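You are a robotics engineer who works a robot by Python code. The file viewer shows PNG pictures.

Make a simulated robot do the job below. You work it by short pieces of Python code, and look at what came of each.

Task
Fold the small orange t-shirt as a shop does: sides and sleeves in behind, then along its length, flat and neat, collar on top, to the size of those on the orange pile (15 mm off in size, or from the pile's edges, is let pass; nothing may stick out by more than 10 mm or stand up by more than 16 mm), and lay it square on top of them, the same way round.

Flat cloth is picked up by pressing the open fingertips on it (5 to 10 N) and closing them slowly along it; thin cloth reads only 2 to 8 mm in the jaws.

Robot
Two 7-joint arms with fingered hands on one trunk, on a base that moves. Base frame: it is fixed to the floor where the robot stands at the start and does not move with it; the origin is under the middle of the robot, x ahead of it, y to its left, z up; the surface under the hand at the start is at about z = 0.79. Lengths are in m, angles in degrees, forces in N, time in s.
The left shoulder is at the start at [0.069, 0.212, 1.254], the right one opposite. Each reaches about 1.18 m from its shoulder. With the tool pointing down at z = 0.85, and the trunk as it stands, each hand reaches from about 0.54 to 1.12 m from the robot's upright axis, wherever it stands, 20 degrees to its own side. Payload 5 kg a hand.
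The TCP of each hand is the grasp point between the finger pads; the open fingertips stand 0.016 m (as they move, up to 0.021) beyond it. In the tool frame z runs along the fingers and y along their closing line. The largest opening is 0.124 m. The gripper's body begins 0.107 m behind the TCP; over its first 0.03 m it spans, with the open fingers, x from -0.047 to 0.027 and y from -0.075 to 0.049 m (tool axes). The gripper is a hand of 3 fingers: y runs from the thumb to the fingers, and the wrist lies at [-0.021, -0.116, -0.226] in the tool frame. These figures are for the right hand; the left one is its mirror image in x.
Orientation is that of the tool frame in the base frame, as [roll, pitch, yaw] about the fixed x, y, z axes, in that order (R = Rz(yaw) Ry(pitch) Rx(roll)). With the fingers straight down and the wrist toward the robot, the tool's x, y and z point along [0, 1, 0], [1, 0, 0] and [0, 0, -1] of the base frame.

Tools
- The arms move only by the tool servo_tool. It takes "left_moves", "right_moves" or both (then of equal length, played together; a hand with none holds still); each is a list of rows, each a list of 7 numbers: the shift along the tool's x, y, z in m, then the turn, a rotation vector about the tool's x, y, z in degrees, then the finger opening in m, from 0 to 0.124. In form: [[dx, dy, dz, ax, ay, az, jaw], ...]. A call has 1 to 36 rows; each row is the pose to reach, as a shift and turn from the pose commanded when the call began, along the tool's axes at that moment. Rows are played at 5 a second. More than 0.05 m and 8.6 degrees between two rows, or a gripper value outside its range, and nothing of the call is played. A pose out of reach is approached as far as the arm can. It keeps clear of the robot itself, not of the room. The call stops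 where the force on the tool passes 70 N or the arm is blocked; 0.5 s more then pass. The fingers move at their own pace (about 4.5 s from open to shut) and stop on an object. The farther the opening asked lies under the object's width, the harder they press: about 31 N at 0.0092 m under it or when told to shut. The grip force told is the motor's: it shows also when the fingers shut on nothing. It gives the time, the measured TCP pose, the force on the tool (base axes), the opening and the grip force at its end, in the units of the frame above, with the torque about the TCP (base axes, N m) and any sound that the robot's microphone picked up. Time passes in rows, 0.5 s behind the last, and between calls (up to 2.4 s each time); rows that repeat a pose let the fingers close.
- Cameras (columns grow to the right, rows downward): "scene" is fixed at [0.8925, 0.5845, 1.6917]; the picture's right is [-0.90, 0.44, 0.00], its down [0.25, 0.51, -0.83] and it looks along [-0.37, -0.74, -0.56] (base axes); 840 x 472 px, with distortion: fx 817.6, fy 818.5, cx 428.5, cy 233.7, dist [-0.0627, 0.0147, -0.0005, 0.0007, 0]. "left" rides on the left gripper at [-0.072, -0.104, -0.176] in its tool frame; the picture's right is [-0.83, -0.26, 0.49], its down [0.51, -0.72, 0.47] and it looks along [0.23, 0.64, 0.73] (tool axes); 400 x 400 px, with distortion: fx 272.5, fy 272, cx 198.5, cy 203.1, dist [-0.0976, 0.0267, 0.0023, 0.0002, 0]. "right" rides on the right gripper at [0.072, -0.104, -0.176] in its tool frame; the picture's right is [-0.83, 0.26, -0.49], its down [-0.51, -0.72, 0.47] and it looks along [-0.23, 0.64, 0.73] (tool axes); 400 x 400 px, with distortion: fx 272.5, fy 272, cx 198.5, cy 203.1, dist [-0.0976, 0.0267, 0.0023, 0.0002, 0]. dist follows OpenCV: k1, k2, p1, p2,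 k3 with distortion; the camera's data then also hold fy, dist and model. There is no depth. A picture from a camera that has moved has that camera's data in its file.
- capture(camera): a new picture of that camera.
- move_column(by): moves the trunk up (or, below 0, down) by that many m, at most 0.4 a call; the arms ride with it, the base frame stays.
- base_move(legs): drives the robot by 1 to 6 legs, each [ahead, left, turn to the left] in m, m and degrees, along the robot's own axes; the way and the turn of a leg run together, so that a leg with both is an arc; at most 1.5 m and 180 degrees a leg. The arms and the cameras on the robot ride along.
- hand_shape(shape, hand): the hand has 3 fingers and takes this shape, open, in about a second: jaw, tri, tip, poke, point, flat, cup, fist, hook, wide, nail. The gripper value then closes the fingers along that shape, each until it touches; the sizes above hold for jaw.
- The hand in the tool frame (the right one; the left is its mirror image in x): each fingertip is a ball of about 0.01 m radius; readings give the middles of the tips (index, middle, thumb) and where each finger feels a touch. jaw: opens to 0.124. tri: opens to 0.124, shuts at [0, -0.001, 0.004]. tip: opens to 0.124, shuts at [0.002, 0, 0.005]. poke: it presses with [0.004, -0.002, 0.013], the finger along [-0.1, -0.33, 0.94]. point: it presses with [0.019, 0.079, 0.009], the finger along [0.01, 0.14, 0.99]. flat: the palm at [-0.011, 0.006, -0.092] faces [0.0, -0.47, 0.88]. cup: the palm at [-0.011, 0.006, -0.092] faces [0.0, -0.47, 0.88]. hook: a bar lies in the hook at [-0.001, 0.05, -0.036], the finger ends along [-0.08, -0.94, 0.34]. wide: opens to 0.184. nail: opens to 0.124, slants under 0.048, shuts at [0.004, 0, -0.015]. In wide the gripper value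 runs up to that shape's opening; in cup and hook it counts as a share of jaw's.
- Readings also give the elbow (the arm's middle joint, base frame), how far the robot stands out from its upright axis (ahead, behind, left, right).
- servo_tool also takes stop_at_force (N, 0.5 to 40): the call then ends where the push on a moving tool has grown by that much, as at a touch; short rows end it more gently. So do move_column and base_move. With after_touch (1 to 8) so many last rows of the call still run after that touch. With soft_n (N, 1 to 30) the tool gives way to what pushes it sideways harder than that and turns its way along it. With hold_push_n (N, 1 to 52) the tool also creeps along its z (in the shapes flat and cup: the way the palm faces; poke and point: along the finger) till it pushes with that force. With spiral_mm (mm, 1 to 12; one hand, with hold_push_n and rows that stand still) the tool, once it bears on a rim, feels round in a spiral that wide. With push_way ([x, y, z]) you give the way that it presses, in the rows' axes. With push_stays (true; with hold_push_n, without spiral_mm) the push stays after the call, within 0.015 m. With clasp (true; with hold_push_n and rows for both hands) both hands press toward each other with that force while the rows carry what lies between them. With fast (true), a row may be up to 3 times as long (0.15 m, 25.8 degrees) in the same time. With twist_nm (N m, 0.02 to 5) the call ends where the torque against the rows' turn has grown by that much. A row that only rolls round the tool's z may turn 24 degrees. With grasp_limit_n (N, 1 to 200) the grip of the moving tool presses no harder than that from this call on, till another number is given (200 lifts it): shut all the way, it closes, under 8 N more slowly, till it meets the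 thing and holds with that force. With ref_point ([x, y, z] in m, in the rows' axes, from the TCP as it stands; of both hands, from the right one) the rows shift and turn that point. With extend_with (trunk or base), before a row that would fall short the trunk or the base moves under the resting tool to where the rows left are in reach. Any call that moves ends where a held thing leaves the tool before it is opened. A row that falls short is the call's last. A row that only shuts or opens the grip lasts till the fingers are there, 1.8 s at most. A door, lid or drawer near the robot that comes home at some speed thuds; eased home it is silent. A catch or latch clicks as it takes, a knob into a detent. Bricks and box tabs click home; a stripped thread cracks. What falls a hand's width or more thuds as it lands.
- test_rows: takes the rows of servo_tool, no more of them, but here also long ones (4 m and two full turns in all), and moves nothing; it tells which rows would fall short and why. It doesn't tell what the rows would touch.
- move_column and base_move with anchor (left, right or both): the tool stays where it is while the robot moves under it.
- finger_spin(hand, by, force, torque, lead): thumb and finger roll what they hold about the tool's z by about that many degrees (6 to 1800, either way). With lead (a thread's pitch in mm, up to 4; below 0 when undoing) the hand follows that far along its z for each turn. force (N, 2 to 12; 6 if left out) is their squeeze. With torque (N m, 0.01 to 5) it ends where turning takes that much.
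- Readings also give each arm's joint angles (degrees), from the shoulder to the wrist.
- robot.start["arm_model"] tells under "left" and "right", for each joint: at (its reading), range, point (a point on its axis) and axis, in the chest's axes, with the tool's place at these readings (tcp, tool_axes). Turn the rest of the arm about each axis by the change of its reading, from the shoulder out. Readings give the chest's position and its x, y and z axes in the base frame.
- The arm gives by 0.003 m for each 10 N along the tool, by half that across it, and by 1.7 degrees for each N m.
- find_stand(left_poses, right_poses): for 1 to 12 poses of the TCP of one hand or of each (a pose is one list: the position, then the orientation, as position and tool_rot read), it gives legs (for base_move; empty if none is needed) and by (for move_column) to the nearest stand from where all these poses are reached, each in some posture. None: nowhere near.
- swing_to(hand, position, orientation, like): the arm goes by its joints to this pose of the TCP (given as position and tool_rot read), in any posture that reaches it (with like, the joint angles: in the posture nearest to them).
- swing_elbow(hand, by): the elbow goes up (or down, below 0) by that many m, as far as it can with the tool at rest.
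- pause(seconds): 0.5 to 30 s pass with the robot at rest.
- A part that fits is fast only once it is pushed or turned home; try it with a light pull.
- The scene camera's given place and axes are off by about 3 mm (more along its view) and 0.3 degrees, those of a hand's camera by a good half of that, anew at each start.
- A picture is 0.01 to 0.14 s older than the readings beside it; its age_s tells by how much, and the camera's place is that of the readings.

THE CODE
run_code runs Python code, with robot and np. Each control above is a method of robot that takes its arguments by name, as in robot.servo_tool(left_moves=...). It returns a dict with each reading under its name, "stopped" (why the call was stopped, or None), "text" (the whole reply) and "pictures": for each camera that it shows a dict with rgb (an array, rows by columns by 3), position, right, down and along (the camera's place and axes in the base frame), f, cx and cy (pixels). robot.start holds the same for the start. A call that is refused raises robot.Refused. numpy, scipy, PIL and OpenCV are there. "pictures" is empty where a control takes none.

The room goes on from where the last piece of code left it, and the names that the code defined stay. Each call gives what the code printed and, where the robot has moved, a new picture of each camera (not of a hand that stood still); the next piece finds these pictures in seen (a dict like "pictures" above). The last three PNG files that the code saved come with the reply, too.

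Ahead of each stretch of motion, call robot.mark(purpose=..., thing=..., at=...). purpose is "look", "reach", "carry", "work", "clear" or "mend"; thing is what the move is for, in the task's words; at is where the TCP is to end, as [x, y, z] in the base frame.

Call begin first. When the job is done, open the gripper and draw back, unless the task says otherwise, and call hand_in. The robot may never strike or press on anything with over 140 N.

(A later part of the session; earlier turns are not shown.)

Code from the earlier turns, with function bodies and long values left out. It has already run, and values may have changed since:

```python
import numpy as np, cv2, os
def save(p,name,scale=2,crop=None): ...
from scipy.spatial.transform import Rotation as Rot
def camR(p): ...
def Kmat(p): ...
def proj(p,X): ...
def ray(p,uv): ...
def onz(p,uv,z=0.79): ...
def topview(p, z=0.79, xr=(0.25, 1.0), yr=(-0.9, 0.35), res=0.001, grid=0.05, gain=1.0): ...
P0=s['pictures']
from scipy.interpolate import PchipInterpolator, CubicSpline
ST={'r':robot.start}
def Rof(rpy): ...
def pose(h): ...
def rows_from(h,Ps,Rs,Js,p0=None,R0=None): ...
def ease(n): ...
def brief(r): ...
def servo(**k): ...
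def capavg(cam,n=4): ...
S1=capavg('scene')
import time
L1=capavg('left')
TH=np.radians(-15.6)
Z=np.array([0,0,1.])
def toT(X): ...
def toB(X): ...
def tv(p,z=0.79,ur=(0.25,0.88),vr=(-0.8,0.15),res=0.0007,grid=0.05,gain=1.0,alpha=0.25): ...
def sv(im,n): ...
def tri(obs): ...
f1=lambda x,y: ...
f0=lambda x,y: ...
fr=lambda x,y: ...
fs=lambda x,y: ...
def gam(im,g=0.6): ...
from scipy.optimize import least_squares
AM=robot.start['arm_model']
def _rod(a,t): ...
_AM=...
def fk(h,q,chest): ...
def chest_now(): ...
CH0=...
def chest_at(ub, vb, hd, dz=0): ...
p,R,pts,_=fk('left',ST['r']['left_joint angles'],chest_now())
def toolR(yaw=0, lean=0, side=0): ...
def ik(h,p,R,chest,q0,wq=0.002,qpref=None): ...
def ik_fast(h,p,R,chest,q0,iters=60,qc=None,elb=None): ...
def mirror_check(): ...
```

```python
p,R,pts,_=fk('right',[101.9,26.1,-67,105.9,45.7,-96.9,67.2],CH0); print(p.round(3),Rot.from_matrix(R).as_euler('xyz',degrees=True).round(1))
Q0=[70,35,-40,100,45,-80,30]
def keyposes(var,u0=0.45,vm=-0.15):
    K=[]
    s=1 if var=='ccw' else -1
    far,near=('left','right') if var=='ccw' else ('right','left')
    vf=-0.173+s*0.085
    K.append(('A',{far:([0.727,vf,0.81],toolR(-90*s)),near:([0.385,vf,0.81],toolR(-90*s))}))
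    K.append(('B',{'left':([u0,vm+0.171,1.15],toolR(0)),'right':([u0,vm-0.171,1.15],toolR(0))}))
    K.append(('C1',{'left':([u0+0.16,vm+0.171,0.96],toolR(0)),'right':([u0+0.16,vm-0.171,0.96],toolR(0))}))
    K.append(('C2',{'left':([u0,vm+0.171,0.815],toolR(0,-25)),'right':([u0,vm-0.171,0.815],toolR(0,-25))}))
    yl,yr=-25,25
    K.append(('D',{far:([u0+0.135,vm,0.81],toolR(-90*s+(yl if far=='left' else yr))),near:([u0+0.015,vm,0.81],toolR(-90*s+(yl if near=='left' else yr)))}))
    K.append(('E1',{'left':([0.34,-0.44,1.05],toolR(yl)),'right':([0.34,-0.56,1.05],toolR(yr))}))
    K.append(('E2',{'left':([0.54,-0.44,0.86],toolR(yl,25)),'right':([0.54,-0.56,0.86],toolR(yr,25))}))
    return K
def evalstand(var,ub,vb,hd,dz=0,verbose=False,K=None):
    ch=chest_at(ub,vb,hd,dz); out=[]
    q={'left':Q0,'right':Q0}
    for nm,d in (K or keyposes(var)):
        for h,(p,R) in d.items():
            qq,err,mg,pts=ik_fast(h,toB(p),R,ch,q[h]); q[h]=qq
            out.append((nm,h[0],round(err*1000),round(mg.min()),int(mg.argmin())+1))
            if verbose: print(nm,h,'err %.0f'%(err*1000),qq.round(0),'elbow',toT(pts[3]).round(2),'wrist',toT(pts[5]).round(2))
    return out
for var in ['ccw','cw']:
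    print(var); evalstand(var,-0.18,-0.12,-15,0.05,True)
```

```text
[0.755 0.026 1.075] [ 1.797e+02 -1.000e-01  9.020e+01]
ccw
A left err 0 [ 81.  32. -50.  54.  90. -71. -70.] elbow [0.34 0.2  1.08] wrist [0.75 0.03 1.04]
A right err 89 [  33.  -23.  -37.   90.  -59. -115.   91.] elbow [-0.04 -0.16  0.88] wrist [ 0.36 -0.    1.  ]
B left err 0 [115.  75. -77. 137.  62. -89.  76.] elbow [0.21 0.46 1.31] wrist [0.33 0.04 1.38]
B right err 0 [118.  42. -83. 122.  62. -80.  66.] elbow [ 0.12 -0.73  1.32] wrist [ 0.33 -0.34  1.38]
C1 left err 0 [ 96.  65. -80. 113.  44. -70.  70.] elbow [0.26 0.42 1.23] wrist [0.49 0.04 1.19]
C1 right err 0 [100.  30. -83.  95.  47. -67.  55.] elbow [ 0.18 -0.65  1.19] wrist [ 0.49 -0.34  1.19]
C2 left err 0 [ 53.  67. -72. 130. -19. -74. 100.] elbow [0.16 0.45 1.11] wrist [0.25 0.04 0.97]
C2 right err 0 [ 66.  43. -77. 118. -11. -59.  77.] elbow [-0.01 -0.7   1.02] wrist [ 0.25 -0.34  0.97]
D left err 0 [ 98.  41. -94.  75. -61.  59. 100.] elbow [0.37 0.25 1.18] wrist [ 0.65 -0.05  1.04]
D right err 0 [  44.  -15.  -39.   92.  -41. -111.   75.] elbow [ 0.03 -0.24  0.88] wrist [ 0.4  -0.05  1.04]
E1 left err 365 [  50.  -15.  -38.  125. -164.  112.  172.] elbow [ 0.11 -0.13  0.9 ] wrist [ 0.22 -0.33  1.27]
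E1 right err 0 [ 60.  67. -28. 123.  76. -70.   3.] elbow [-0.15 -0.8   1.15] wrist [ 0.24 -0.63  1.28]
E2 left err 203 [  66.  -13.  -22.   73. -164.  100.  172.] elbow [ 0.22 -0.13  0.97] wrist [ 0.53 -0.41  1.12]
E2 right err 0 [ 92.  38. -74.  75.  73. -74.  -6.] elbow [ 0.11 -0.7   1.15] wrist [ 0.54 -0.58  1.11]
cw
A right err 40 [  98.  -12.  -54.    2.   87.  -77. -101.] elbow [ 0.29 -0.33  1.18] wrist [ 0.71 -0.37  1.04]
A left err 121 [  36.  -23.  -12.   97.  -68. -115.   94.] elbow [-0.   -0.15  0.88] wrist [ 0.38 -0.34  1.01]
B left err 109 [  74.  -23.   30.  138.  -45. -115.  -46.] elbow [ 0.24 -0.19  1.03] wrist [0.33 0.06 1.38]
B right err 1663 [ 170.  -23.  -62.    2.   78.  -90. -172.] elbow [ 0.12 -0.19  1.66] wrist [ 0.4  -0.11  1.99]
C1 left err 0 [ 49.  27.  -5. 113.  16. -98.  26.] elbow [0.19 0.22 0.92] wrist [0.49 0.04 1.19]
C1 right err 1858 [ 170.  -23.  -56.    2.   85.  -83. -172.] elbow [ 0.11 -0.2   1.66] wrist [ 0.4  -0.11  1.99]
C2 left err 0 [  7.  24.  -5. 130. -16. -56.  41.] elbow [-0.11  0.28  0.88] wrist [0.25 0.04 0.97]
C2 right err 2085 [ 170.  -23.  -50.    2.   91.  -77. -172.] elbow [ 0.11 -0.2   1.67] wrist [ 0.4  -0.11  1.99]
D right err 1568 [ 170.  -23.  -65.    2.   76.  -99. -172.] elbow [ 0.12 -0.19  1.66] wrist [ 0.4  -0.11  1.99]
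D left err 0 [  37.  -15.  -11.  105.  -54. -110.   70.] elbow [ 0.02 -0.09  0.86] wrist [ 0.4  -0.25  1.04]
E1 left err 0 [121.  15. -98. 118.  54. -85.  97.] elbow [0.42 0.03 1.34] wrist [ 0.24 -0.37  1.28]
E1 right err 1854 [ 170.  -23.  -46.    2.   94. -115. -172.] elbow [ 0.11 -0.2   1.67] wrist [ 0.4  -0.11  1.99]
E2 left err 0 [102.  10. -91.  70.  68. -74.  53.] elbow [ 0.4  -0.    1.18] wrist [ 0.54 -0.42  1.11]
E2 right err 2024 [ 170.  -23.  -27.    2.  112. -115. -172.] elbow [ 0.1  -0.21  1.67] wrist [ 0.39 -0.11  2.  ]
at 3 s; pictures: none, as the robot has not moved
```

```python
LEV=(toB([0.375,0.263,1.02]),toB([0.66,0.263,0.88]))
def segdist(a,b,c,d):
    t=np.linspace(0,1,12)[:,None]; P=a+(b-a)*t; Qq=c+(d-c)*t
    return np.linalg.norm(P[:,None]-Qq[None],axis=2).min()
def ik_e(h,p,R,chest,q0,sw,iters=40):
    # sw: wanted elbow swivel (deg): 0 = straight out sideways, +up, -down
    m=_AM[h]; Rm=R.as_matrix(); q=np.array(q0,float); lo,hi=m['rg'][:,0],m['rg'][:,1]
    sg=1 if h=='left' else -1
    for it in range(iters):
        pp,RR,pts,axs=fk(h,q,chest)
        a=pts[5]-pts[1]; a/=np.linalg.norm(a)
        o=np.cross([0,0,1],a)*sg; o/=np.linalg.norm(o); up=np.cross(a,o)*sg
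        ev=pts[3]-pts[1]; cur=np.arctan2(ev@up,ev@o); rad=np.hypot(ev@up,ev@o)
        tg=-np.sin(cur)*o+np.cos(cur)*up
        de=(np.radians(sw)-cur+np.pi)%(2*np.pi)-np.pi
        Je=np.cross(axs,pts[3]-pts)@tg; Je[3:]=0
        e=np.r_[p-pp,0.3*Rot.from_matrix(Rm@RR.T).as_rotvec(),0.5*rad*de]
        J=np.r_[np.cross(axs,pp-pts).T,0.3*axs.T,0.5*Je[None]]
        dq=J.T@np.linalg.solve(J@J.T+1e-4*np.eye(7),e)
        s=np.abs(dq).max()
        if s<1e-3: break
        q=q+np.degrees(dq*min(1,0.4/s))
    pp,RR,pts,axs=fk(h,q,chest)
    err=np.linalg.norm(p-pp)+0.3*Rot.from_matrix(Rm@RR.T).magnitude()
    return q,err,np.minimum(q-lo,hi-q),pts
def scan(h,p,R,ch,sws=(-45,-30,-15,0,15,30,45)):
    out=[]
    for sw in sws:
        q,err,mg,pts=ik_e(h,toB(p),R,ch,[80,35,-70-sw*0.7,90,45,-75,30],sw)
        lev=min(segdist(pts[3],pts[5],*LEV)-0.1,segdist(pts[1],pts[3],*LEV)-0.08)
        out.append((sw,err,mg.min(),int(mg.argmin())+1,lev,q))
    return out
def show(K,ch):
    for nm,d in K:
        for h,(p,R) in d.items():
            o=scan(h,p,R,ch)
            print(nm,h[0],' | '.join(('%4d(j%d)%s'%(m,j,'L' if lev<0.03 else ' ') if e<0.003 else '    x    ') for sw,e,m,j,lev,q in o))
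for st in [(-0.15,0.0,-35,0.05),(-0.15,-0.12,-25,0.05)]:
    print(st); show(keyposes('ccw'),chest_at(*st))
```

```text
(-0.15, 0.0, -35, 0.05)
A l   37(j6)L |   47(j6)L |   56(j6)L |   55(j5)  |   39(j5)  |   19(j5)  |   -6(j5) 
A r  -17(j6)  |  -12(j6)  |   -4(j6)  |    4(j6)  |    4(j7)  |    1(j7)  |   -3(j2) 
B l  -17(j6)L |   -6(j6)  |   -3(j4)  |   -3(j4)  |  -31(j1)  |  -35(j1)  |  -36(j3) 
B r   13(j6)  |   23(j6)  |   31(j4)  |   31(j4)  |   31(j4)  |   22(j1)  |   11(j1) 
C1 l   14(j6)L |   19(j4)L |   19(j4)  |   19(j4)  |   11(j3)  |  -17(j3)  |  -29(j3) 
C1 r   30(j2)  |   35(j2)  |   38(j2)  |   38(j2)  |   36(j2)  |   25(j3)  |   13(j3) 
C2 l    7(j4)  |    7(j4)  |    7(j4)  |    7(j4)L |    7(j4)L |    7(j4)L |   -9(j3) 
C2 r   34(j4)  |   34(j4)  |   34(j4)  |   34(j4)  |   27(j3)  |   13(j3)  |    1(j3) 
D l   28(j6)L |   39(j6)L |   50(j6)L |   55(j4)  |   41(j5)  |   17(j3)  |   -2(j5) 
D r    0(j6)  |    3(j6)  |    8(j6)  |   15(j6)  |   16(j2)  |   10(j2)  |    3(j2) 
E1 l   -4(j6)  |    1(j6)  |    8(j6)  |   18(j6)  |   28(j4)  |   28(j4)  |   17(j3) 
E1 r   26(j6)  |   38(j6)  |   39(j4)  |   39(j4)  |   31(j3)  |   10(j3)  |   -5(j3) 
E2 l   19(j6)  |   25(j6)  |   33(j6)  |   41(j6)  |   37(j3)  |   22(j3)  |    8(j3) 
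E2 r   29(j6)  |   34(j6)  |   37(j2)  |   38(j2)  |   37(j2)  |   24(j3)  |   10(j3) 
(-0.15, -0.12, -25, 0.05)
A l   34(j6)L |   43(j6)L |   52(j6)L |   51(j5)  |   35(j5)  |   16(j5)  |   -6(j5) 
A r  -19(j6)  |  -14(j6)  |   -6(j6)  |    0(j7)  |   -3(j7)  |   -4(j7)  |   -6(j2) 
B l   -8(j6)L |   -1(j4)  |   -1(j4)  |   -1(j4)  |   -1(j4)  |  -43(j1)  |  -45(j3) 
B r    5(j6)  |   14(j6)  |   23(j4)  |   23(j4)  |   23(j4)  |   20(j1)  |    9(j1) 
C1 l   20(j6)L |   21(j4)L |   21(j4)  |   21(j4)  |   11(j3)  |  -17(j3)  |  -29(j3) 
C1 r   31(j6)  |   37(j6)  |   42(j2)  |   42(j2)  |   38(j3)  |   24(j3)  |   12(j3) 
C2 l    8(j4)  |    8(j4)  |    8(j4)  |    8(j4)  |    8(j4)  |    8(j4)  |   -9(j3) 
C2 r   27(j4)  |   27(j4)  |   27(j4)  |   27(j4)  |   23(j3)  |   10(j3)  |    0(j3) 
D l   24(j6)L |   34(j6)L |   45(j6)L |   53(j5)  |   39(j5)  |   18(j3)  |    0(j5) 
D r   -5(j6)  |   -2(j6)  |    3(j6)  |   10(j6)  |   13(j2)  |    8(j2)  |    1(j2) 
E1 l   -5(j6)  |    0(j6)  |    9(j6)  |   17(j4)  |   17(j4)  |   17(j4)  |   17(j4) 
E1 r   22(j4)  |   22(j4)  |   22(j4)  |   22(j4)  |   22(j4)  |    1(j3)  |  -13(j3) 
E2 l   16(j6)  |   23(j6)  |   32(j6)  |   41(j6)  |   36(j3)  |   22(j3)  |    8(j3) 
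E2 r   23(j6)  |   30(j6)  |   39(j6)  |   48(j6)  |   38(j3)  |   22(j3)  |    7(j3)
at 3 s; pictures: none, as the robot has not moved
```

```python
def dirv(a): return np.array([np.cos(np.radians(a)),np.sin(np.radians(a)),0])
def keyposes2(a=100,cu=0.56,cv=-0.19,mis=25,sp=18):
    # final strip centre (cu,cv); yaw of lay = a-90
    y=a-90; f=dirv(y); l=dirv(y+90); c=np.array([cu,cv,0]); K=[]
    vf=-0.173+0.085
    K.append(('A',{'left':([0.727,vf,0.81],toolR(-90)),'right':([0.385,vf,0.81],toolR(-90+mis))}))
    def two(x,z,lean=0): return {'left':(c+f*x+l*0.171+Z*z,toolR(y,lean)),'right':(c+f*x-l*0.171+Z*z,toolR(y+mis,lean))}
    K.append(('B',two(-0.075,1.13))); K.append(('C1',two(0.085,0.955))); K.append(('C2',two(-0.085,0.815,-25)))
    K.append(('D',{'left':(c+f*0.063+Z*0.81,toolR(y-90-sp)),'right':(c-f*0.063+Z*0.81,toolR(y-90+sp))}))
    K.append(('E1',{'left':([0.34,-0.44,1.04],toolR(-sp)),'right':([0.34,-0.565,1.04],toolR(sp))}))
    K.append(('E2',{'left':([0.54,-0.44,0.86],toolR(-sp,25)),'right':([0.54,-0.565,0.86],toolR(sp,25))}))
    return K
def score(st,K,sws=(0,15)):
    ch=chest_at(*st); w=(1e9,''); lv=1e9
    for nm,d in K:
        for h,(p,R) in d.items():
            o=scan(h,p,R,ch,sws)
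            m=min((x[2] if x[1]<0.003 else -50) for x in o)
            if h=='left': lv=min(lv,o[0][4])
            if m<w[0]: w=(m,nm+h[0]+str(o[0][3]))
    return round(w[0]),w[1],round(lv,3)
K=keyposes2()
t=time.time(); res=[]
for dz in [0,0.08]:
  for ub in [-0.28,-0.22,-0.16]:
    for vb in [-0.2,-0.1,0.0]:
      for hd in [-10,-25,-40]:
        res.append((score((ub,vb,hd,dz),K),(ub,vb,hd,dz)))
res.sort(key=lambda x:-x[0][0])
for x in res[:25]: print(x)
print(time.time()-t)
def swivel(h,q,ch):
    sg=1 if h=='left' else -1
    pts=fk(h,q,ch)[2]; a=pts[5]-pts[1]; a/=np.linalg.norm(a)
    o=np.cross([0,0,1],a)*sg; o/=np.linalg.norm(o); up=np.cross(a,o)*sg; ev=pts[3]-pts[1]
    return np.degrees(np.arctan2(ev@up,ev@o))
print(swivel('left',robot.start['left_joint angles'],CH0),swivel('left',ST['r']['left_joint angles'],CH0),swivel('right',ST['r']['right_joint angles'],CH0))
```

```text
((9, 'Ar6', np.float64(0.094)), (-0.22, -0.2, -10, 0.08))
((8, 'Ar6', np.float64(0.048)), (-0.22, -0.1, -25, 0.08))
((7, 'Ar6', np.float64(-0.011)), (-0.16, 0.0, -10, 0.08))
((6, 'C2l6', np.float64(-0.024)), (-0.16, 0.0, -25, 0.08))
((5, 'E1r4', np.float64(0.059)), (-0.22, -0.1, -10, 0.08))
((4, 'Ar6', np.float64(0.054)), (-0.22, -0.2, -10, 0))
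((4, 'E1r4', np.float64(0.064)), (-0.16, -0.2, -10, 0.08))
((3, 'Bl4', np.float64(0.046)), (-0.28, -0.1, -25, 0))
((2, 'C2r5', np.float64(-0.023)), (-0.22, 0.0, -25, 0))
((2, 'Ar6', np.float64(-0.04)), (-0.16, 0.0, -10, 0))
((2, 'C2l6', np.float64(-0.055)), (-0.16, 0.0, -25, 0))
((1, 'Bl4', np.float64(0.009)), (-0.16, -0.1, -25, 0.08))
((-2, 'Ar2', np.float64(0.056)), (-0.16, -0.2, -25, 0.08))
((-3, 'Bl4', np.float64(0.02)), (-0.22, -0.1, -25, 0))
((-3, 'Ar2', np.float64(0.0)), (-0.16, -0.1, -40, 0))
((-5, 'Ar2', np.float64(0.017)), (-0.22, -0.1, -40, 0))
((-5, 'Bl4', np.float64(0.021)), (-0.16, -0.1, -40, 0.08))
((-6, 'E1r4', np.float64(0.033)), (-0.22, -0.1, -10, 0))
((-6, 'E1r4', np.float64(0.025)), (-0.16, -0.2, -10, 0))
((-7, 'Bl4', np.float64(-0.013)), (-0.16, -0.1, -25, 0))
((-9, 'C1l4', np.float64(0.019)), (-0.16, -0.2, -25, 0))
((-9, 'Bl1', np.float64(0.055)), (-0.22, -0.1, -40, 0.08))
((-15, 'C2r5', np.float64(-0.029)), (-0.16, 0.0, -40, 0.08))
((-16, 'Ar2', np.float64(0.034)), (-0.22, -0.2, -40, 0))
((-16, 'Ar2', np.float64(0.055)), (-0.16, -0.2, -40, 0.08))
4.642458200454712
-20.371116533784942 -14.073453808206498 -43.429951106577604
at 3 s; pictures: none, as the robot has not moved
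```

```python
def keyposes3(a=100,cu=0.54,cv=-0.17,mis=25,sp=18,mis2=0):
    y=90-a; f=dirv(y); l=dirv(y+90); c=np.array([cu,cv,0]); K=[]
    vf=-0.173-0.085
    K.append(('A',{'right':([0.727,vf,0.81],toolR(90)),'left':([0.385,vf,0.81],toolR(90-mis))}))
    def two(x,z,lean=0): return {'left':(c+f*x+l*0.171+Z*z,toolR(y-mis2,lean)),'right':(c+f*x-l*0.171+Z*z,toolR(y,lean))}
    K.append(('B',two(-0.075,1.13))); K.append(('C1',two(0.085,0.955))); K.append(('C2',two(-0.085,0.815,-20)))
    K.append(('D',{'right':(c+f*0.063+Z*0.81,toolR(y+90+sp)),'left':(c-f*0.063+Z*0.81,toolR(y+90-sp))}))
    K.append(('E1',{'left':([0.34,-0.44,1.04],toolR(-sp)),'right':([0.34,-0.565,1.04],toolR(sp))}))
    K.append(('E2',{'left':([0.54,-0.44,0.86],toolR(-sp,20)),'right':([0.54,-0.565,0.86],toolR(sp,20))}))
    return K
def score2(st,K,sws=(-30,-15,0,15)):
    ch=chest_at(*st); w=(1e9,''); lv=1e9
    for nm,d in K:
        for h,(p,R) in d.items():
            o=scan(h,p,R,ch,sws)
            ms=sorted([(x[2] if x[1]<0.003 else -50,x[3]) for x in o]); m,j=ms[-2]
            if h=='left': lv=min(lv,o[1][4])
            if m<w[0]: w=(m,nm+h[0]+str(j))
    return round(w[0]),w[1],round(float(lv),3)
for a in [90,105]:
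  K=keyposes3(a)
  for sel,nm in [(K,'all'),(K[:4],'first'),(K[4:],'second')]:
    res=[]
    for dz in [0,0.08]:
      for ub in [-0.32,-0.26,-0.2,-0.14]:
        for vb in [-0.3,-0.2,-0.1]:
          for hd in [-15,0,15,30]:
            res.append((score2((ub,vb,hd,dz),sel),(ub,vb,hd,dz)))
    res.sort(key=lambda x:-x[0][0]); print(a,nm)
    for x in res[:7]: print('  ',x)
```

```text
90 all
   ((6, 'E1r4', 0.113), (-0.26, -0.3, 15, 0))
   ((4, 'Al6', 0.065), (-0.2, -0.2, 15, 0))
   ((3, 'E2l2', 0.089), (-0.2, -0.2, 15, 0.08))
   ((2, 'Al6', 0.078), (-0.2, -0.3, 0, 0))
   ((2, 'Al6', 0.049), (-0.2, -0.2, 0, 0))
   ((2, 'Al6', 0.034), (-0.2, -0.1, 0, 0))
   ((0, 'Al7', 0.006), (-0.14, -0.1, 0, 0))
90 first
   ((10, 'Al2', 0.138), (-0.26, -0.3, 30, 0))
   ((9, 'Al6', 0.155), (-0.26, -0.3, 30, 0.08))
   ((9, 'Al6', 0.112), (-0.2, -0.3, 15, 0.08))
   ((9, 'Al6', 0.089), (-0.2, -0.2, 15, 0.08))
   ((7, 'Al6', 0.113), (-0.26, -0.3, 15, 0))
   ((7, 'Al6', 0.088), (-0.26, -0.2, 15, 0))
   ((7, 'Al6', 0.113), (-0.2, -0.3, 30, 0))
90 second
   ((12, 'Dl6', 0.134), (-0.26, -0.2, 0, 0.08))
   ((9, 'Dl6', 0.137), (-0.26, -0.3, 0, 0))
   ((9, 'Dl6', 0.085), (-0.2, -0.2, 0, 0.08))
   ((9, 'Dl6', 0.072), (-0.2, -0.1, 0, 0.08))
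   ((7, 'Dl6', 0.102), (-0.26, -0.2, 0, 0))
   ((7, 'E1r4', 0.212), (-0.26, -0.3, 15, 0.08))
   ((7, 'Dl6', 0.055), (-0.2, -0.2, -15, 0.08))
105 all
   ((6, 'E1r4', 0.08), (-0.26, -0.3, 15, 0))
   ((4, 'Al6', 0.062), (-0.2, -0.2, 15, 0))
   ((3, 'E2l2', 0.064), (-0.2, -0.2, 15, 0.08))
   ((2, 'Al6', 0.072), (-0.2, -0.3, 0, 0))
   ((2, 'Al6', 0.038), (-0.2, -0.2, 0, 0))
   ((2, 'Al6', 0.012), (-0.2, -0.1, 0, 0))
   ((0, 'Al7', -0.027), (-0.14, -0.1, 0, 0))
105 first
   ((9, 'Al6', 0.083), (-0.26, -0.3, 30, 0.08))
   ((9, 'Al6', 0.079), (-0.2, -0.3, 15, 0.08))
   ((7, 'Al6', 0.08), (-0.26, -0.3, 15, 0))
   ((7, 'Al6', 0.067), (-0.26, -0.2, 15, 0))
   ((6, 'Br4', 0.064), (-0.2, -0.2, 15, 0.08))
   ((4, 'Al6', 0.078), (-0.2, -0.3, 15, 0))
   ((4, 'Al6', 0.062), (-0.2, -0.2, 15, 0))
105 second
   ((17, 'Dl6', 0.12), (-0.26, -0.2, 0, 0.08))
   ((14, 'E2l2', 0.144), (-0.32, -0.2, 0, 0))
   ((13, 'E1r4', 0.162), (-0.26, -0.3, 0, 0.08))
   ((12, 'E1r4', 0.134), (-0.26, -0.3, 0, 0))
   ((12, 'Dl6', 0.089), (-0.26, -0.2, 0, 0))
   ((11, 'Dl6', 0.04), (-0.2, -0.2, -15, 0.08))
   ((10, 'Dl6', 0.054), (-0.26, -0.2, -15, 0))
at 3 s; pictures: none, as the robot has not moved
```

```python
robot.mark(purpose='reach',thing='small orange t-shirt',at=[0.527,0.243,1.19])
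r=robot.move_column(by=0.08); ST['r']={**ST['r'],**r}; print(r['text'])
```

```text
clock: 4.2
left_position: [0.5274, 0.243, 1.1874]
left_tool_rot: [-179.7, 0.2, 89.8]
left_force: [-0.2, -0.1, 0.2]
left_ft_torque: [0.03, -0.04, 0.0]
left_opening: 0.1238
left_gripper_force: 0.0
left_shape: jaw
left_fingertips: [[-0.0086, 0.0714, 0.0031], [0.0159, 0.0723, 0.005], [0.0002, -0.0719, 0.0022]]
left_joint angles: [68.1, 62.8, -36.0, 139.3, 60.1, -98.6, 59.3]
left_elbow: [0.2408, 0.628, 1.2239]
right_position: [0.4574, -0.704, 1.149]
right_tool_rot: [179.9, 0.1, 89.4]
right_force: [0.0, 0.4, 0.2]
right_ft_torque: [-0.04, 0.0, -0.03]
right_opening: 0.1238
right_gripper_force: 0.1
right_shape: jaw
right_fingertips: [[0.0092, 0.0706, 0.0036], [-0.0148, 0.0719, 0.0048], [0.0001, -0.072, 0.0017]]
right_joint angles: [4.1, 55.8, 50.8, 108.3, 67.8, -94.4, -8.4]
right_elbow: [0.01, -0.6228, 1.097]
trunk travel left (down, up): [-0.527, 0.036]
robot x, y, heading: [0.0016, 0.0003, -0.1]
stands out: [0.62, 0.26, 0.72, 0.78]
chest position: [0.0151, -0.0, 1.3482]
chest axes: [[0.9658, 0.0001, -0.2593], [-0.0001, 1.0, 0.0001], [0.2593, 0.0, 0.9658]]
at 4 s; pictures: scene, right, left
```

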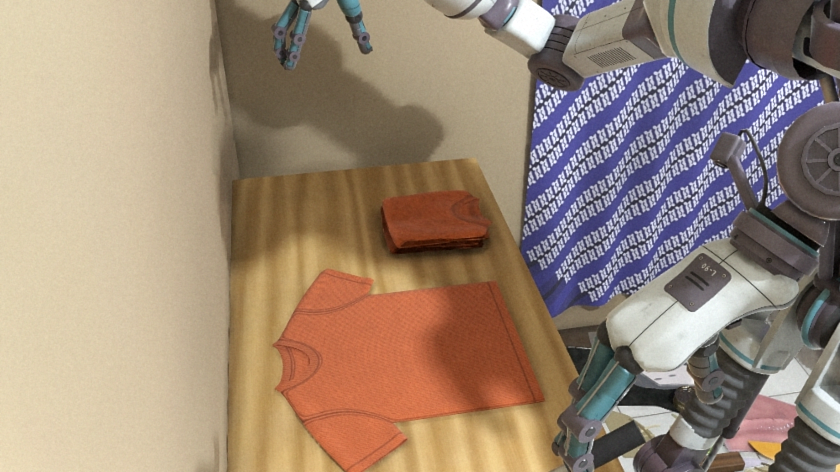

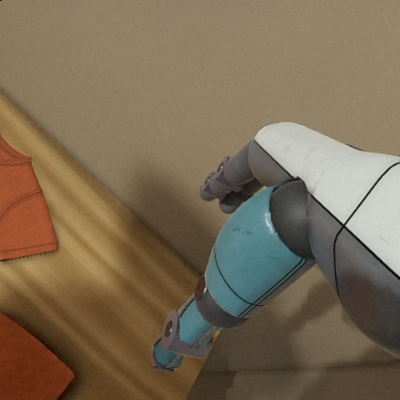

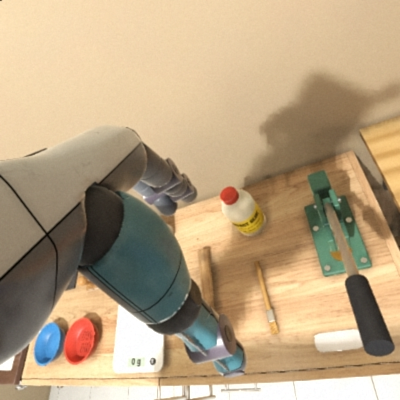

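```python
S2=capavg('scene'); L2=capavg('left'); R2=capavg('right')
X,e=tri([(S2,(640,432)),(L2,(379,346)),(L1,f1(730,1055))]); print('lever end',toT(X).round(3),e)
CH0=(np.array(ST['r']['chest position'])-np.array([0.0016,0.0003,0]),chest_now()[1])
print(swivel('left',ST['r']['left_joint angles'],chest_now()),swivel('right',ST['r']['right_joint angles'],chest_now()))
for a in [90,100]:
  K=keyposes3(a,cv=-0.19)
  for sel,nm in [(K,'all'),(K[:4],'first'),(K[4:],'second')]:
    res=[]
    for ub in [-0.26,-0.22,-0.18,-0.14]:
        for vb in [-0.28,-0.22,-0.16]:
          for hd in [-6,0,6,12,18,24]:
            res.append((score2((ub,vb,hd,0),sel),(ub,vb,hd)))
    res.sort(key=lambda x:-x[0][0]); print(a,nm)
    for x in res[:6]: print('  ',x)
save(gam(S2['rgb']),'c1.png',5,(550,280,840,472))
```

```text
lever end [0.376 0.265 1.037] [2.449713014258787, 2.7659598122139424, 0.6065655238806376]
-23.417550134543077 -48.62253697574447
90 all
   ((7, 'E1r4', 0.103), (-0.18, -0.22, 12))
   ((6, 'Al7', 0.072), (-0.14, -0.16, 6))
   ((5, 'E2l2', 0.078), (-0.14, -0.16, 12))
   ((4, 'Al7', 0.078), (-0.14, -0.22, 0))
   ((4, 'E1r4', 0.083), (-0.14, -0.22, 6))
   ((4, 'Al7', 0.066), (-0.14, -0.16, 0))
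90 first
   ((14, 'Al2', 0.152), (-0.22, -0.28, 24))
   ((11, 'Al6', 0.126), (-0.18, -0.28, 18))
   ((11, 'Al6', 0.112), (-0.18, -0.22, 18))
   ((10, 'Al6', 0.118), (-0.18, -0.28, 12))
   ((10, 'Al6', 0.103), (-0.18, -0.22, 12))
   ((10, 'Al6', 0.091), (-0.18, -0.16, 12))
90 second
   ((13, 'Dl6', 0.147), (-0.22, -0.22, 0))
   ((13, 'E2l2', 0.166), (-0.22, -0.22, 6))
   ((12, 'Dr4', 0.163), (-0.22, -0.28, 0))
   ((12, 'Dl6', 0.137), (-0.22, -0.16, 0))
   ((11, 'Dl6', 0.114), (-0.18, -0.22, 0))
   ((10, 'E1r4', 0.181), (-0.22, -0.28, 6))
100 all
   ((7, 'E1r4', 0.103), (-0.18, -0.22, 12))
   ((6, 'Al7', 0.072), (-0.14, -0.16, 6))
   ((4, 'Al7', 0.072), (-0.14, -0.22, 0))
   ((4, 'E1r4', 0.082), (-0.14, -0.22, 6))
   ((4, 'Al7', 0.06), (-0.14, -0.16, 0))
   ((4, 'Br4', 0.078), (-0.14, -0.16, 12))
100 first
   ((12, 'Br4', 0.122), (-0.22, -0.28, 24))
   ((10, 'Al6', 0.115), (-0.18, -0.28, 12))
   ((10, 'Al6', 0.103), (-0.18, -0.22, 12))
   ((9, 'Br4', 0.117), (-0.18, -0.28, 18))
   ((9, 'Br4', 0.09), (-0.18, -0.16, 12))
   ((7, 'Al6', 0.114), (-0.22, -0.22, 24))
100 second
   ((16, 'E1r4', 0.208), (-0.26, -0.28, 6))
   ((16, 'Dl6', 0.134), (-0.22, -0.22, 0))
   ((14, 'Dr2', 0.139), (-0.22, -0.28, -6))
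   ((14, 'Dl6', 0.118), (-0.22, -0.22, -6))
   ((14, 'Dl6', 0.104), (-0.22, -0.16, -6))
   ((13, 'E1r4', 0.155), (-0.22, -0.28, 0))
at 4 s; pictures: c1.png
```

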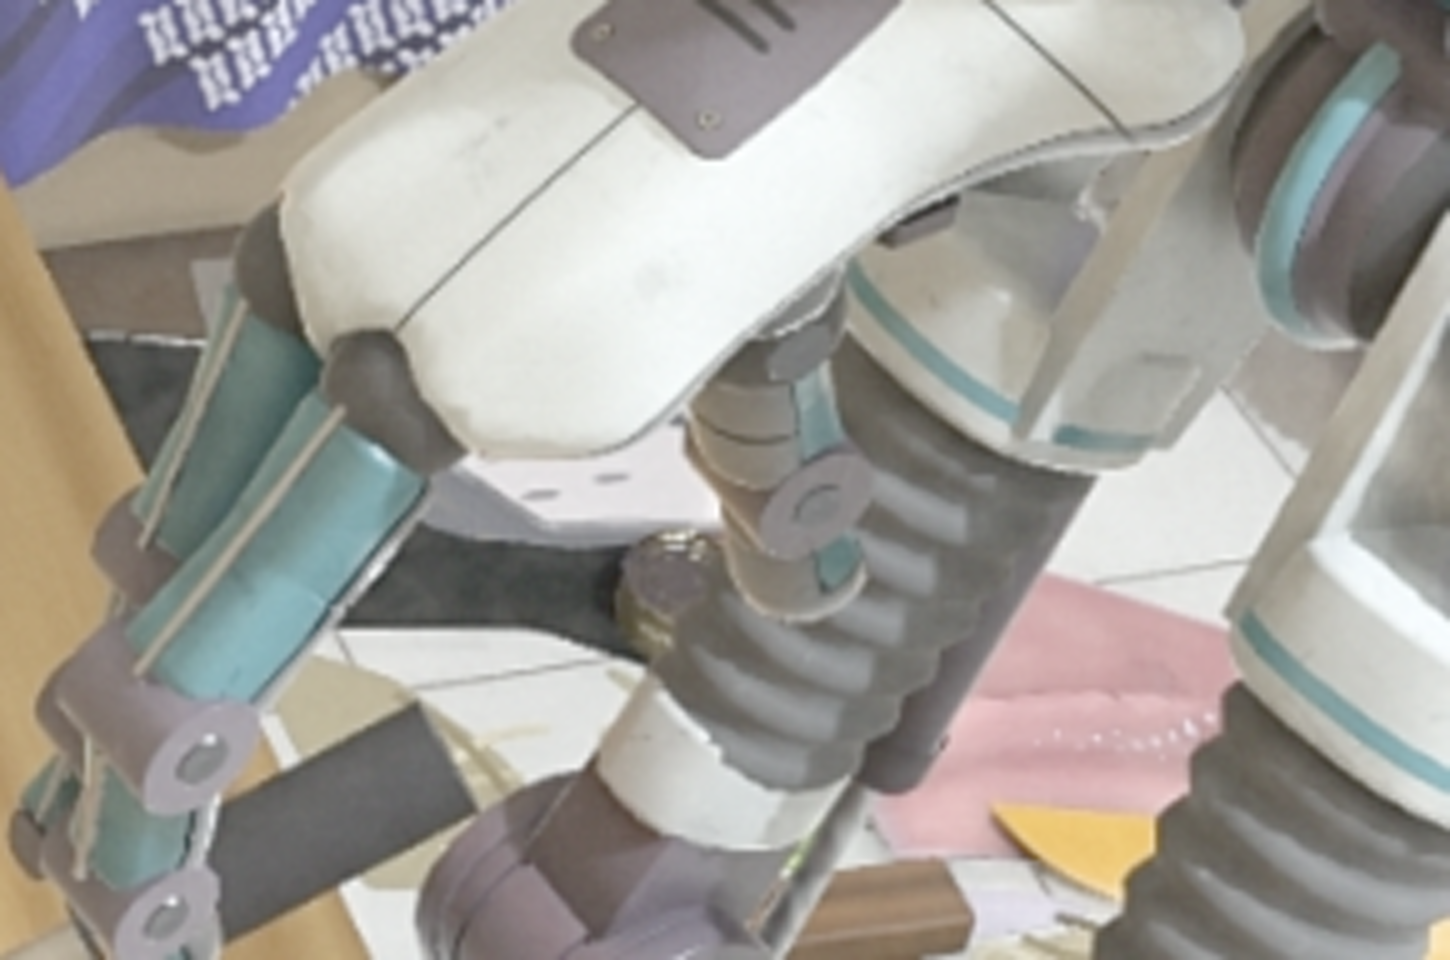

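```python
print(toT(onz(S2,[[744,462],[738,452],[714,456],[714,470],[744,470]],0.02)).round(2))
K=keyposes3(90,cv=-0.19)
for st in [(-0.17,-0.16,11,0),(-0.17,-0.17,10,0),(-0.18,-0.17,10,0)]: print(st,score2(st,K),score2(st,K[:4]),score2(st,K[4:]))
st=(-0.17,-0.17,10)
d=toB([st[0],st[1],0]); turn=np.degrees(TH)+st[2]+0.1
print(d,turn)
# legs that turn run as arcs: pick ahead/left so that the arc ends at the stand
h=np.radians(turn); A=np.array([[np.sin(h),-(1-np.cos(h))],[1-np.cos(h),np.sin(h)]])/h
al=np.linalg.solve(A,d[:2]); print(al)
robot.mark(purpose='reach',thing='small orange t-shirt',at=[0.34,0.07,1.187])
r=robot.base_move(legs=[[float(al[0]),float(al[1]),float(turn)]],stop_at_force=None) if False else robot.base_move(legs=[[float(al[0]),float(al[1]),float(turn)]])
ST['r']={**ST['r'],**r}; print(r['text'])
```

```text
[[-0.36 -0.42  0.02]
 [-0.36 -0.45  0.02]
 [-0.3  -0.45  0.02]
 [-0.27 -0.41  0.02]
 [-0.35 -0.39  0.02]]
(-0.17, -0.16, 11, 0) (3, 'E2l2', 0.086) (9, 'Al6', 0.086) (3, 'E2l2', 0.129)
(-0.17, -0.17, 10, 0) (6, 'E2l2', 0.087) (9, 'Al6', 0.087) (6, 'E2l2', 0.127)
(-0.18, -0.17, 10, 0) (5, 'E2l2', 0.09) (9, 'Al6', 0.09) (5, 'E2l2', 0.136)
[-0.20945401 -0.11802127  0.        ] -5.5
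[-0.20362853 -0.1279837 ]
clock: 10.0
left_position: [0.4019, 0.1255, 1.1891]
left_tool_rot: [-179.9, 0.2, 86.0]
left_force: [0.3, 0.0, 0.1]
left_ft_torque: [0.0, 0.06, -0.01]
left_opening: 0.1238
left_gripper_force: 0.0
left_shape: jaw
left_fingertips: [[-0.0086, 0.0714, 0.0031], [0.0159, 0.0723, 0.005], [0.0002, -0.0719, 0.0022]]
left_joint angles: [68.2, 62.8, -36.1, 139.4, 60.1, -98.6, 59.3]
left_elbow: [0.142, 0.5279, 1.2249]
right_position: [0.2692, -0.8152, 1.1506]
right_tool_rot: [-179.9, 0.0, 85.6]
right_force: [0.3, 0.1, 0.1]
right_ft_torque: [-0.01, 0.05, 0.01]
right_opening: 0.1238
right_gripper_force: 0.0
right_shape: jaw
right_fingertips: [[0.0092, 0.0706, 0.0036], [-0.0148, 0.0719, 0.0048], [0.0001, -0.072, 0.0017]]
right_joint angles: [4.2, 56.0, 50.6, 108.2, 67.9, -94.6, -8.3]
right_elbow: [-0.1711, -0.7062, 1.0988]
trunk travel left (down, up): [-0.527, 0.037]
robot x, y, heading: [-0.1398, -0.083, -3.7]
stands out: [0.62, 0.26, 0.72, 0.78]
chest position: [-0.1258, -0.0833, 1.3486]
chest axes: [[0.964, -0.064, -0.2581], [0.0663, 0.9978, 0.0], [0.2575, -0.0171, 0.9661]]
stops so far: 1
stopped in leg 1: the robot was blocked (the scanner: something stands in the base's way); the commanded pose is now the measured one
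at 10 s; pictures: scene, right, left
```

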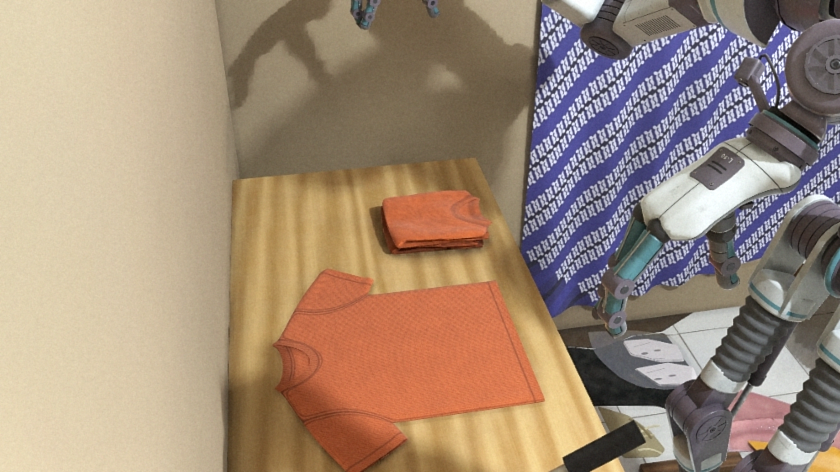

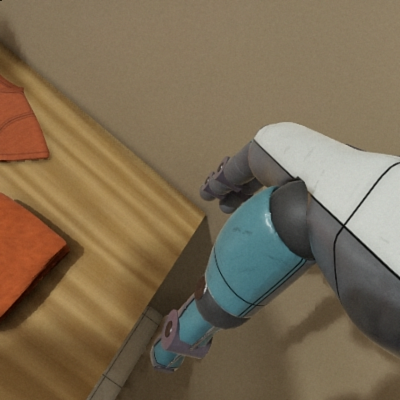

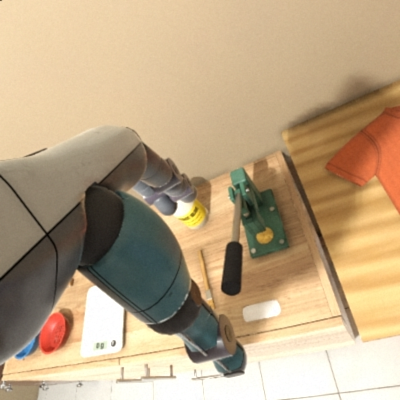

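```python
print(toT([-0.1398,-0.083,0]))
S3=capavg('scene'); L3=capavg('left'); R3=capavg('right')
ch=chest_now()
show(keyposes3(90,cv=-0.17),ch)
print(); show(keyposes3(90,cu=0.58,cv=-0.15),ch)
save(gam(S3['rgb']),'c1.png',5,(550,280,840,472))
sv(tv(S3,z=0.825,ur=(0.3,0.6),vr=(-0.66,-0.36),res=0.0003,grid=0.02,gain=1.0,alpha=0.15),'tp.png')
sv(tv(R3,z=0.825,ur=(0.3,0.6),vr=(-0.66,-0.36),res=0.0003,grid=0.02,gain=1.5,alpha=0.15),'tp2.png')
```

```text
[-0.11232978 -0.11753748  0.        ]
A r   34(j6)  |   41(j6)  |   48(j6)  |   46(j5)  |   30(j5)  |   12(j5)  |   -7(j5) 
A l  -12(j6)  |   -8(j6)  |   -1(j6)  |    7(j6)  |    6(j7)  |    1(j2)  |   -5(j2) 
B l    3(j6)  |   11(j6)  |   17(j4)  |   17(j4)  |   17(j4)  |   17(j4)  |   11(j3) 
B r    3(j6)  |    4(j4)  |    4(j4)  |    4(j4)  |  -10(j3)  |  -25(j3)  |  -33(j3) 
C1 l   30(j6)L |   35(j6)L |   42(j6)  |   45(j4)  |   36(j3)  |   21(j3)  |    8(j3) 
C1 r   29(j6)  |   31(j4)  |   31(j4)  |   31(j4)  |   31(j3)  |    3(j3)  |  -13(j3) 
C2 l   25(j4)  |   25(j4)  |   25(j4)  |   25(j4)  |   22(j3)  |    9(j3)  |   -1(j3) 
C2 r   16(j4)  |   16(j4)  |   16(j4)  |   16(j4)  |   16(j4)  |   15(j3)  |   -7(j3) 
D r   27(j6)  |   37(j6)  |   46(j6)  |   51(j5)  |   37(j5)  |   18(j5)  |   -2(j5) 
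D l   -8(j6)  |   -4(j6)  |    1(j6)  |    9(j6)  |   13(j7)  |    9(j7)  |    4(j2) 
E1 l    7(j2)  |    9(j2)  |    9(j2)  |    8(j2)  |    6(j2)  |    3(j2)  |    0(j2) 
E1 r    8(j4)  |    8(j4)  |    8(j4)  |    8(j4)  |    8(j4)  | -111(j3)  |  -99(j3) 
E2 l    0(j2)  |    1(j2)  |    1(j2)  |    0(j2)  |   -1(j2)  |   -4(j2)  |   -8(j2) 
E2 r   24(j6)  |   33(j6)  |   43(j6)  |   46(j4)  |   46(j4)  |   -2(j3)  |  -23(j3) 

A r   34(j6)  |   41(j6)  |   48(j6)  |   46(j5)  |   30(j5)  |   12(j5)  |   -7(j5) 
A l  -12(j6)  |   -8(j6)  |   -1(j6)  |    7(j6)  |    6(j7)  |    1(j2)  |   -5(j2) 
B l    7(j6)  |   15(j6)  |   22(j4)  |   22(j4)  |   22(j4)  |   22(j4)  |   10(j3) 
B r    5(j6)  |    9(j4)  |    9(j4)  |    9(j4)  |    4(j3)  |  -15(j3)  |  -26(j3) 
C1 l   34(j6)L |   39(j6)L |   46(j6)  |   50(j2)  |   36(j3)  |   22(j3)  |    8(j3) 
C1 r   30(j6)  |   37(j6)  |   37(j4)  |   37(j4)  |   33(j3)  |    8(j3)  |   -9(j3) 
C2 l   30(j4)  |   30(j4)  |   30(j4)  |   30(j4)  |   25(j3)  |   10(j3)  |    0(j3) 
C2 r   20(j4)  |   20(j4)  |   20(j4)  |   20(j4)  |   20(j4)  |   13(j3)  |   -6(j3) 
D r   28(j6)  |   37(j6)  |   46(j6)  |   49(j5)  |   33(j5)  |   15(j5)  |   -4(j5) 
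D l   -4(j6)  |   -1(j6)  |    3(j6)  |   11(j6)  |   18(j2)  |   12(j2)  |    6(j2) 
E1 l    7(j2)  |    9(j2)  |    9(j2)  |    8(j2)  |    6(j2)  |    3(j2)  |    0(j2) 
E1 r    8(j4)  |    8(j4)  |    8(j4)  |    8(j4)  |    8(j4)  | -111(j3)  |  -99(j3) 
E2 l    0(j2)  |    1(j2)  |    1(j2)  |    0(j2)  |   -1(j2)  |   -4(j2)  |   -8(j2) 
E2 r   24(j6)  |   33(j6)  |   43(j6)  |   46(j4)  |   46(j4)  |   -2(j3)  |  -23(j3)
at 10 s; pictures: c1.png, tp.png, tp2.png
```

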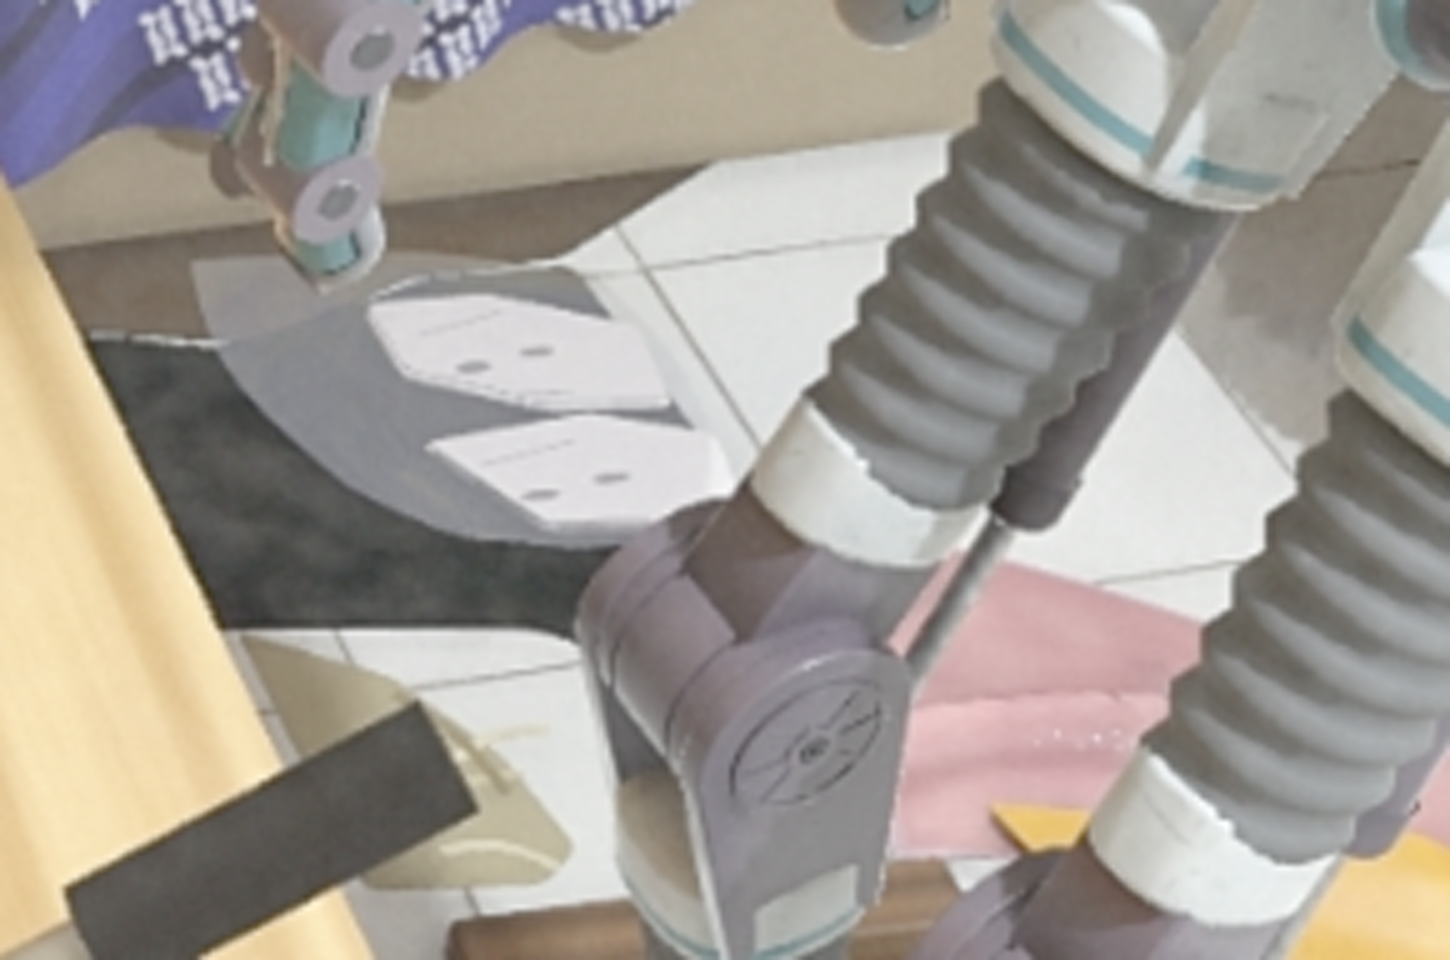

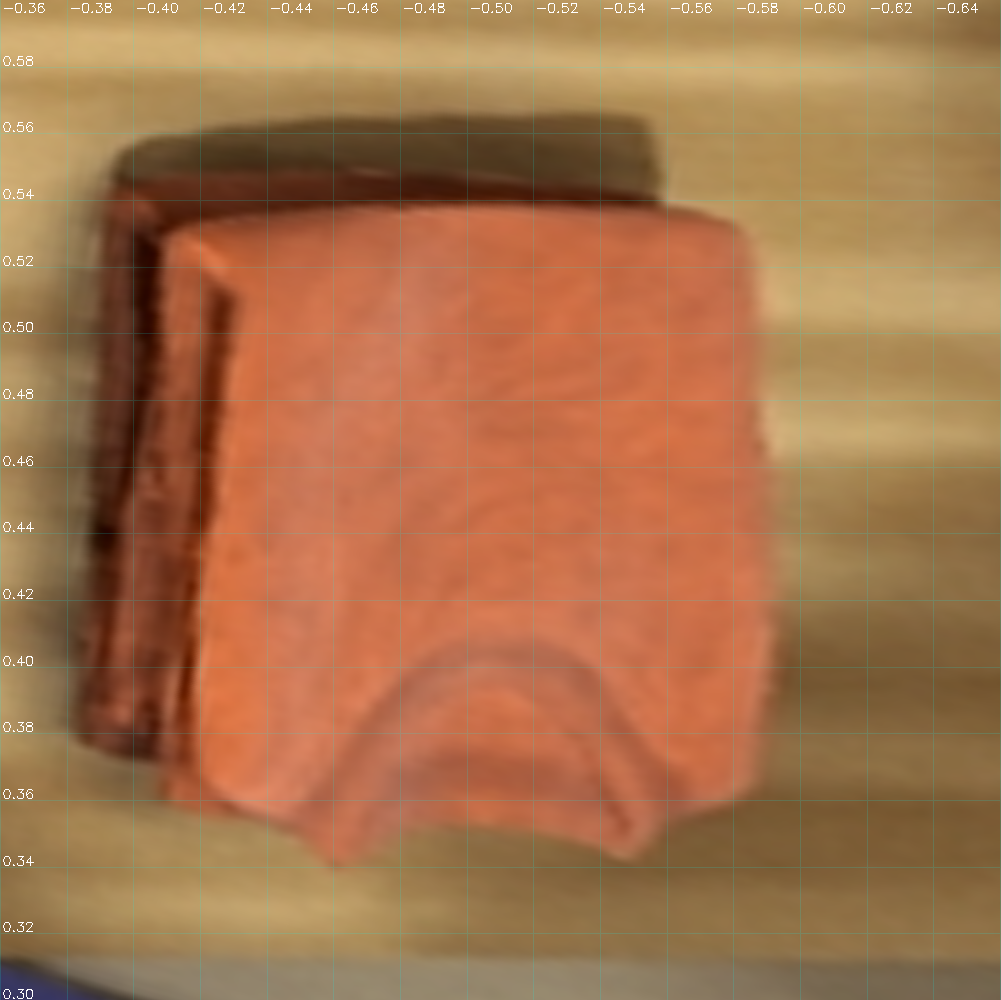

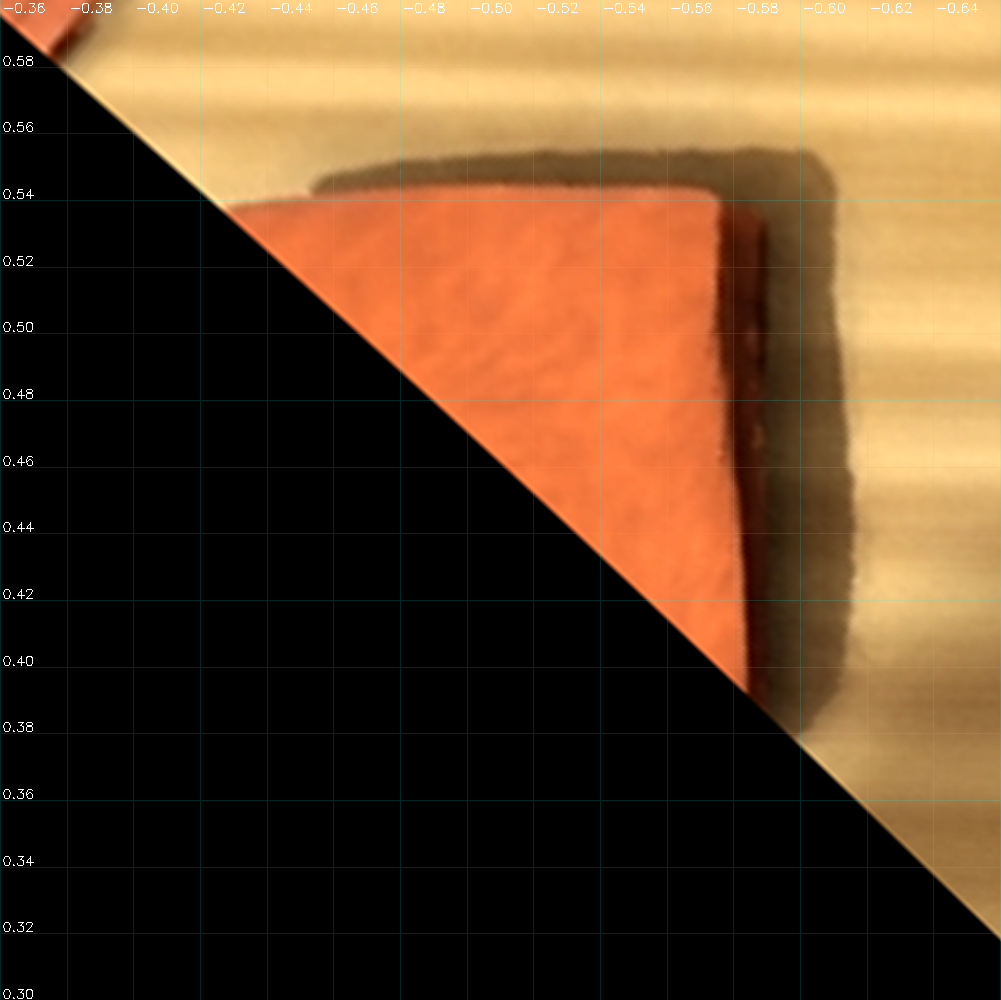

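```python
def yls(R):
    # inverse of toolR
    base=Rot.from_euler('z',np.degrees(TH),degrees=True); F=Rot.from_matrix(np.array([[0,1,0],[1,0,0],[0,0,-1.]]).T)
    a=(F.inv()*base.inv()*R).as_euler('ZXY',degrees=True)
    return np.array([-a[0],a[1],a[2]])
print(yls(toolR(30,20,10)))
def cur(h):
    p,R=pose(h); return np.r_[toT(p),yls(R),min(ST['r'][h+'_opening'],0.124)]
print(cur('left').round(3),cur('right').round(3))
def w2rows(h,W,ref=None):
    # W: rows of [u,v,z,yaw,lean,side,jaw]
    p0,R0=pose(h) if ref is None else (toB(ref[:3]),toolR(*ref[3:6]))
    return rows_from(h,[toB(w[:3]) for w in W],[toolR(*w[3:6]) for w in W],[float(np.clip(w[6],0,0.124)) for w in W],p0,R0)
def spline(WP,n,ts=None,eas=True):
    WP=np.array(WP,float); ts=np.linspace(0,1,len(WP)) if ts is None else np.array(ts,float)/ts[-1]
    return PchipInterpolator(ts,WP)(ease(n) if eas else np.arange(1,n+1)/n)
def steps(W,w0):
    A=np.vstack([w0,W]); 
    return np.linalg.norm(np.diff(A[:,:3],axis=0),axis=1).max().round(4),max(np.degrees((toolR(*a[3:6]).inv()*toolR(*b[3:6])).magnitude()) for a,b in zip(A[:-1],A[1:])).round(1)
def test(WL=None,WR=None):
    k={}
    if WL is not None: k['left_moves']=w2rows('left',WL)
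    if WR is not None: k['right_moves']=w2rows('right',WR)
    t=robot.test_rows(**k)['text']; print(t); return t
j=0.05
def lay(cu,cv,x,z,lean=0,yl=0,yr=0): return [cu+x,cv+0.166,z,yl,lean,0,0],[cu+x,cv-0.166,z,yr,lean,0,0]
for yawl in [65,55]:
    WL=[[0.34,-0.05,1.08,25,0,0,j],[0.38,-0.23,0.9,yawl-5,0,0,j],[0.391,-0.258,0.81,yawl,0,0,j],[0.391,-0.258,0.9,yawl,0,0,j],[0.39,-0.1,1.08,30,0,0,j]]
    WR=[[0.42,-0.60,1.05,25,0,0,j],[0.69,-0.3,0.92,80,0,0,j],[0.72,-0.258,0.81,90,0,0,j],[0.72,-0.258,0.9,90,0,0,j],[0.625,-0.335,1.08,45,0,0,j]]
    for a in [(-0.075,1.13),(0.085,0.955),(-0.085,0.815,-20)]:
        l,r_=lay(0.57,-0.16,*a); WL.append(l); WR.append(r_)
    test(WL,WR)
```

```text
[30. 20. 10.]
[ 0.353  0.229  1.189 11.6    0.1   -0.2    0.124] [ 0.479 -0.713  1.151 11.2    0.1    0.     0.124]
left hand would fall short: row 3 (row 3: the arm would meet the other arm; short by 0.015 m and 1.0 degrees; another posture of the arm reaches the last pose; with extend_with the robot looks for a place from which the rows are in reach)
left fingertips at the last pose, as now bent (base frame): [[0.532, -0.151, 0.835], [0.54, -0.128, 0.835], [0.404, -0.106, 0.788]]
right fingertips at the last pose, as now bent (base frame): [[0.448, -0.454, 0.835], [0.442, -0.479, 0.835], [0.315, -0.427, 0.788]]
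left hand would fall short: row 4 (row 4: the arm would meet the other arm; short by 0.082 m and 0.0 degrees; another posture of the arm reaches the last pose; with extend_with the robot looks for a place from which the rows are in reach)
left fingertips at the last pose, as now bent (base frame): [[0.532, -0.151, 0.835], [0.54, -0.128, 0.835], [0.404, -0.106, 0.788]]
right fingertips at the last pose, as now bent (base frame): [[0.448, -0.454, 0.835], [0.442, -0.479, 0.835], [0.315, -0.427, 0.788]]
at 10 s; pictures: scene
```

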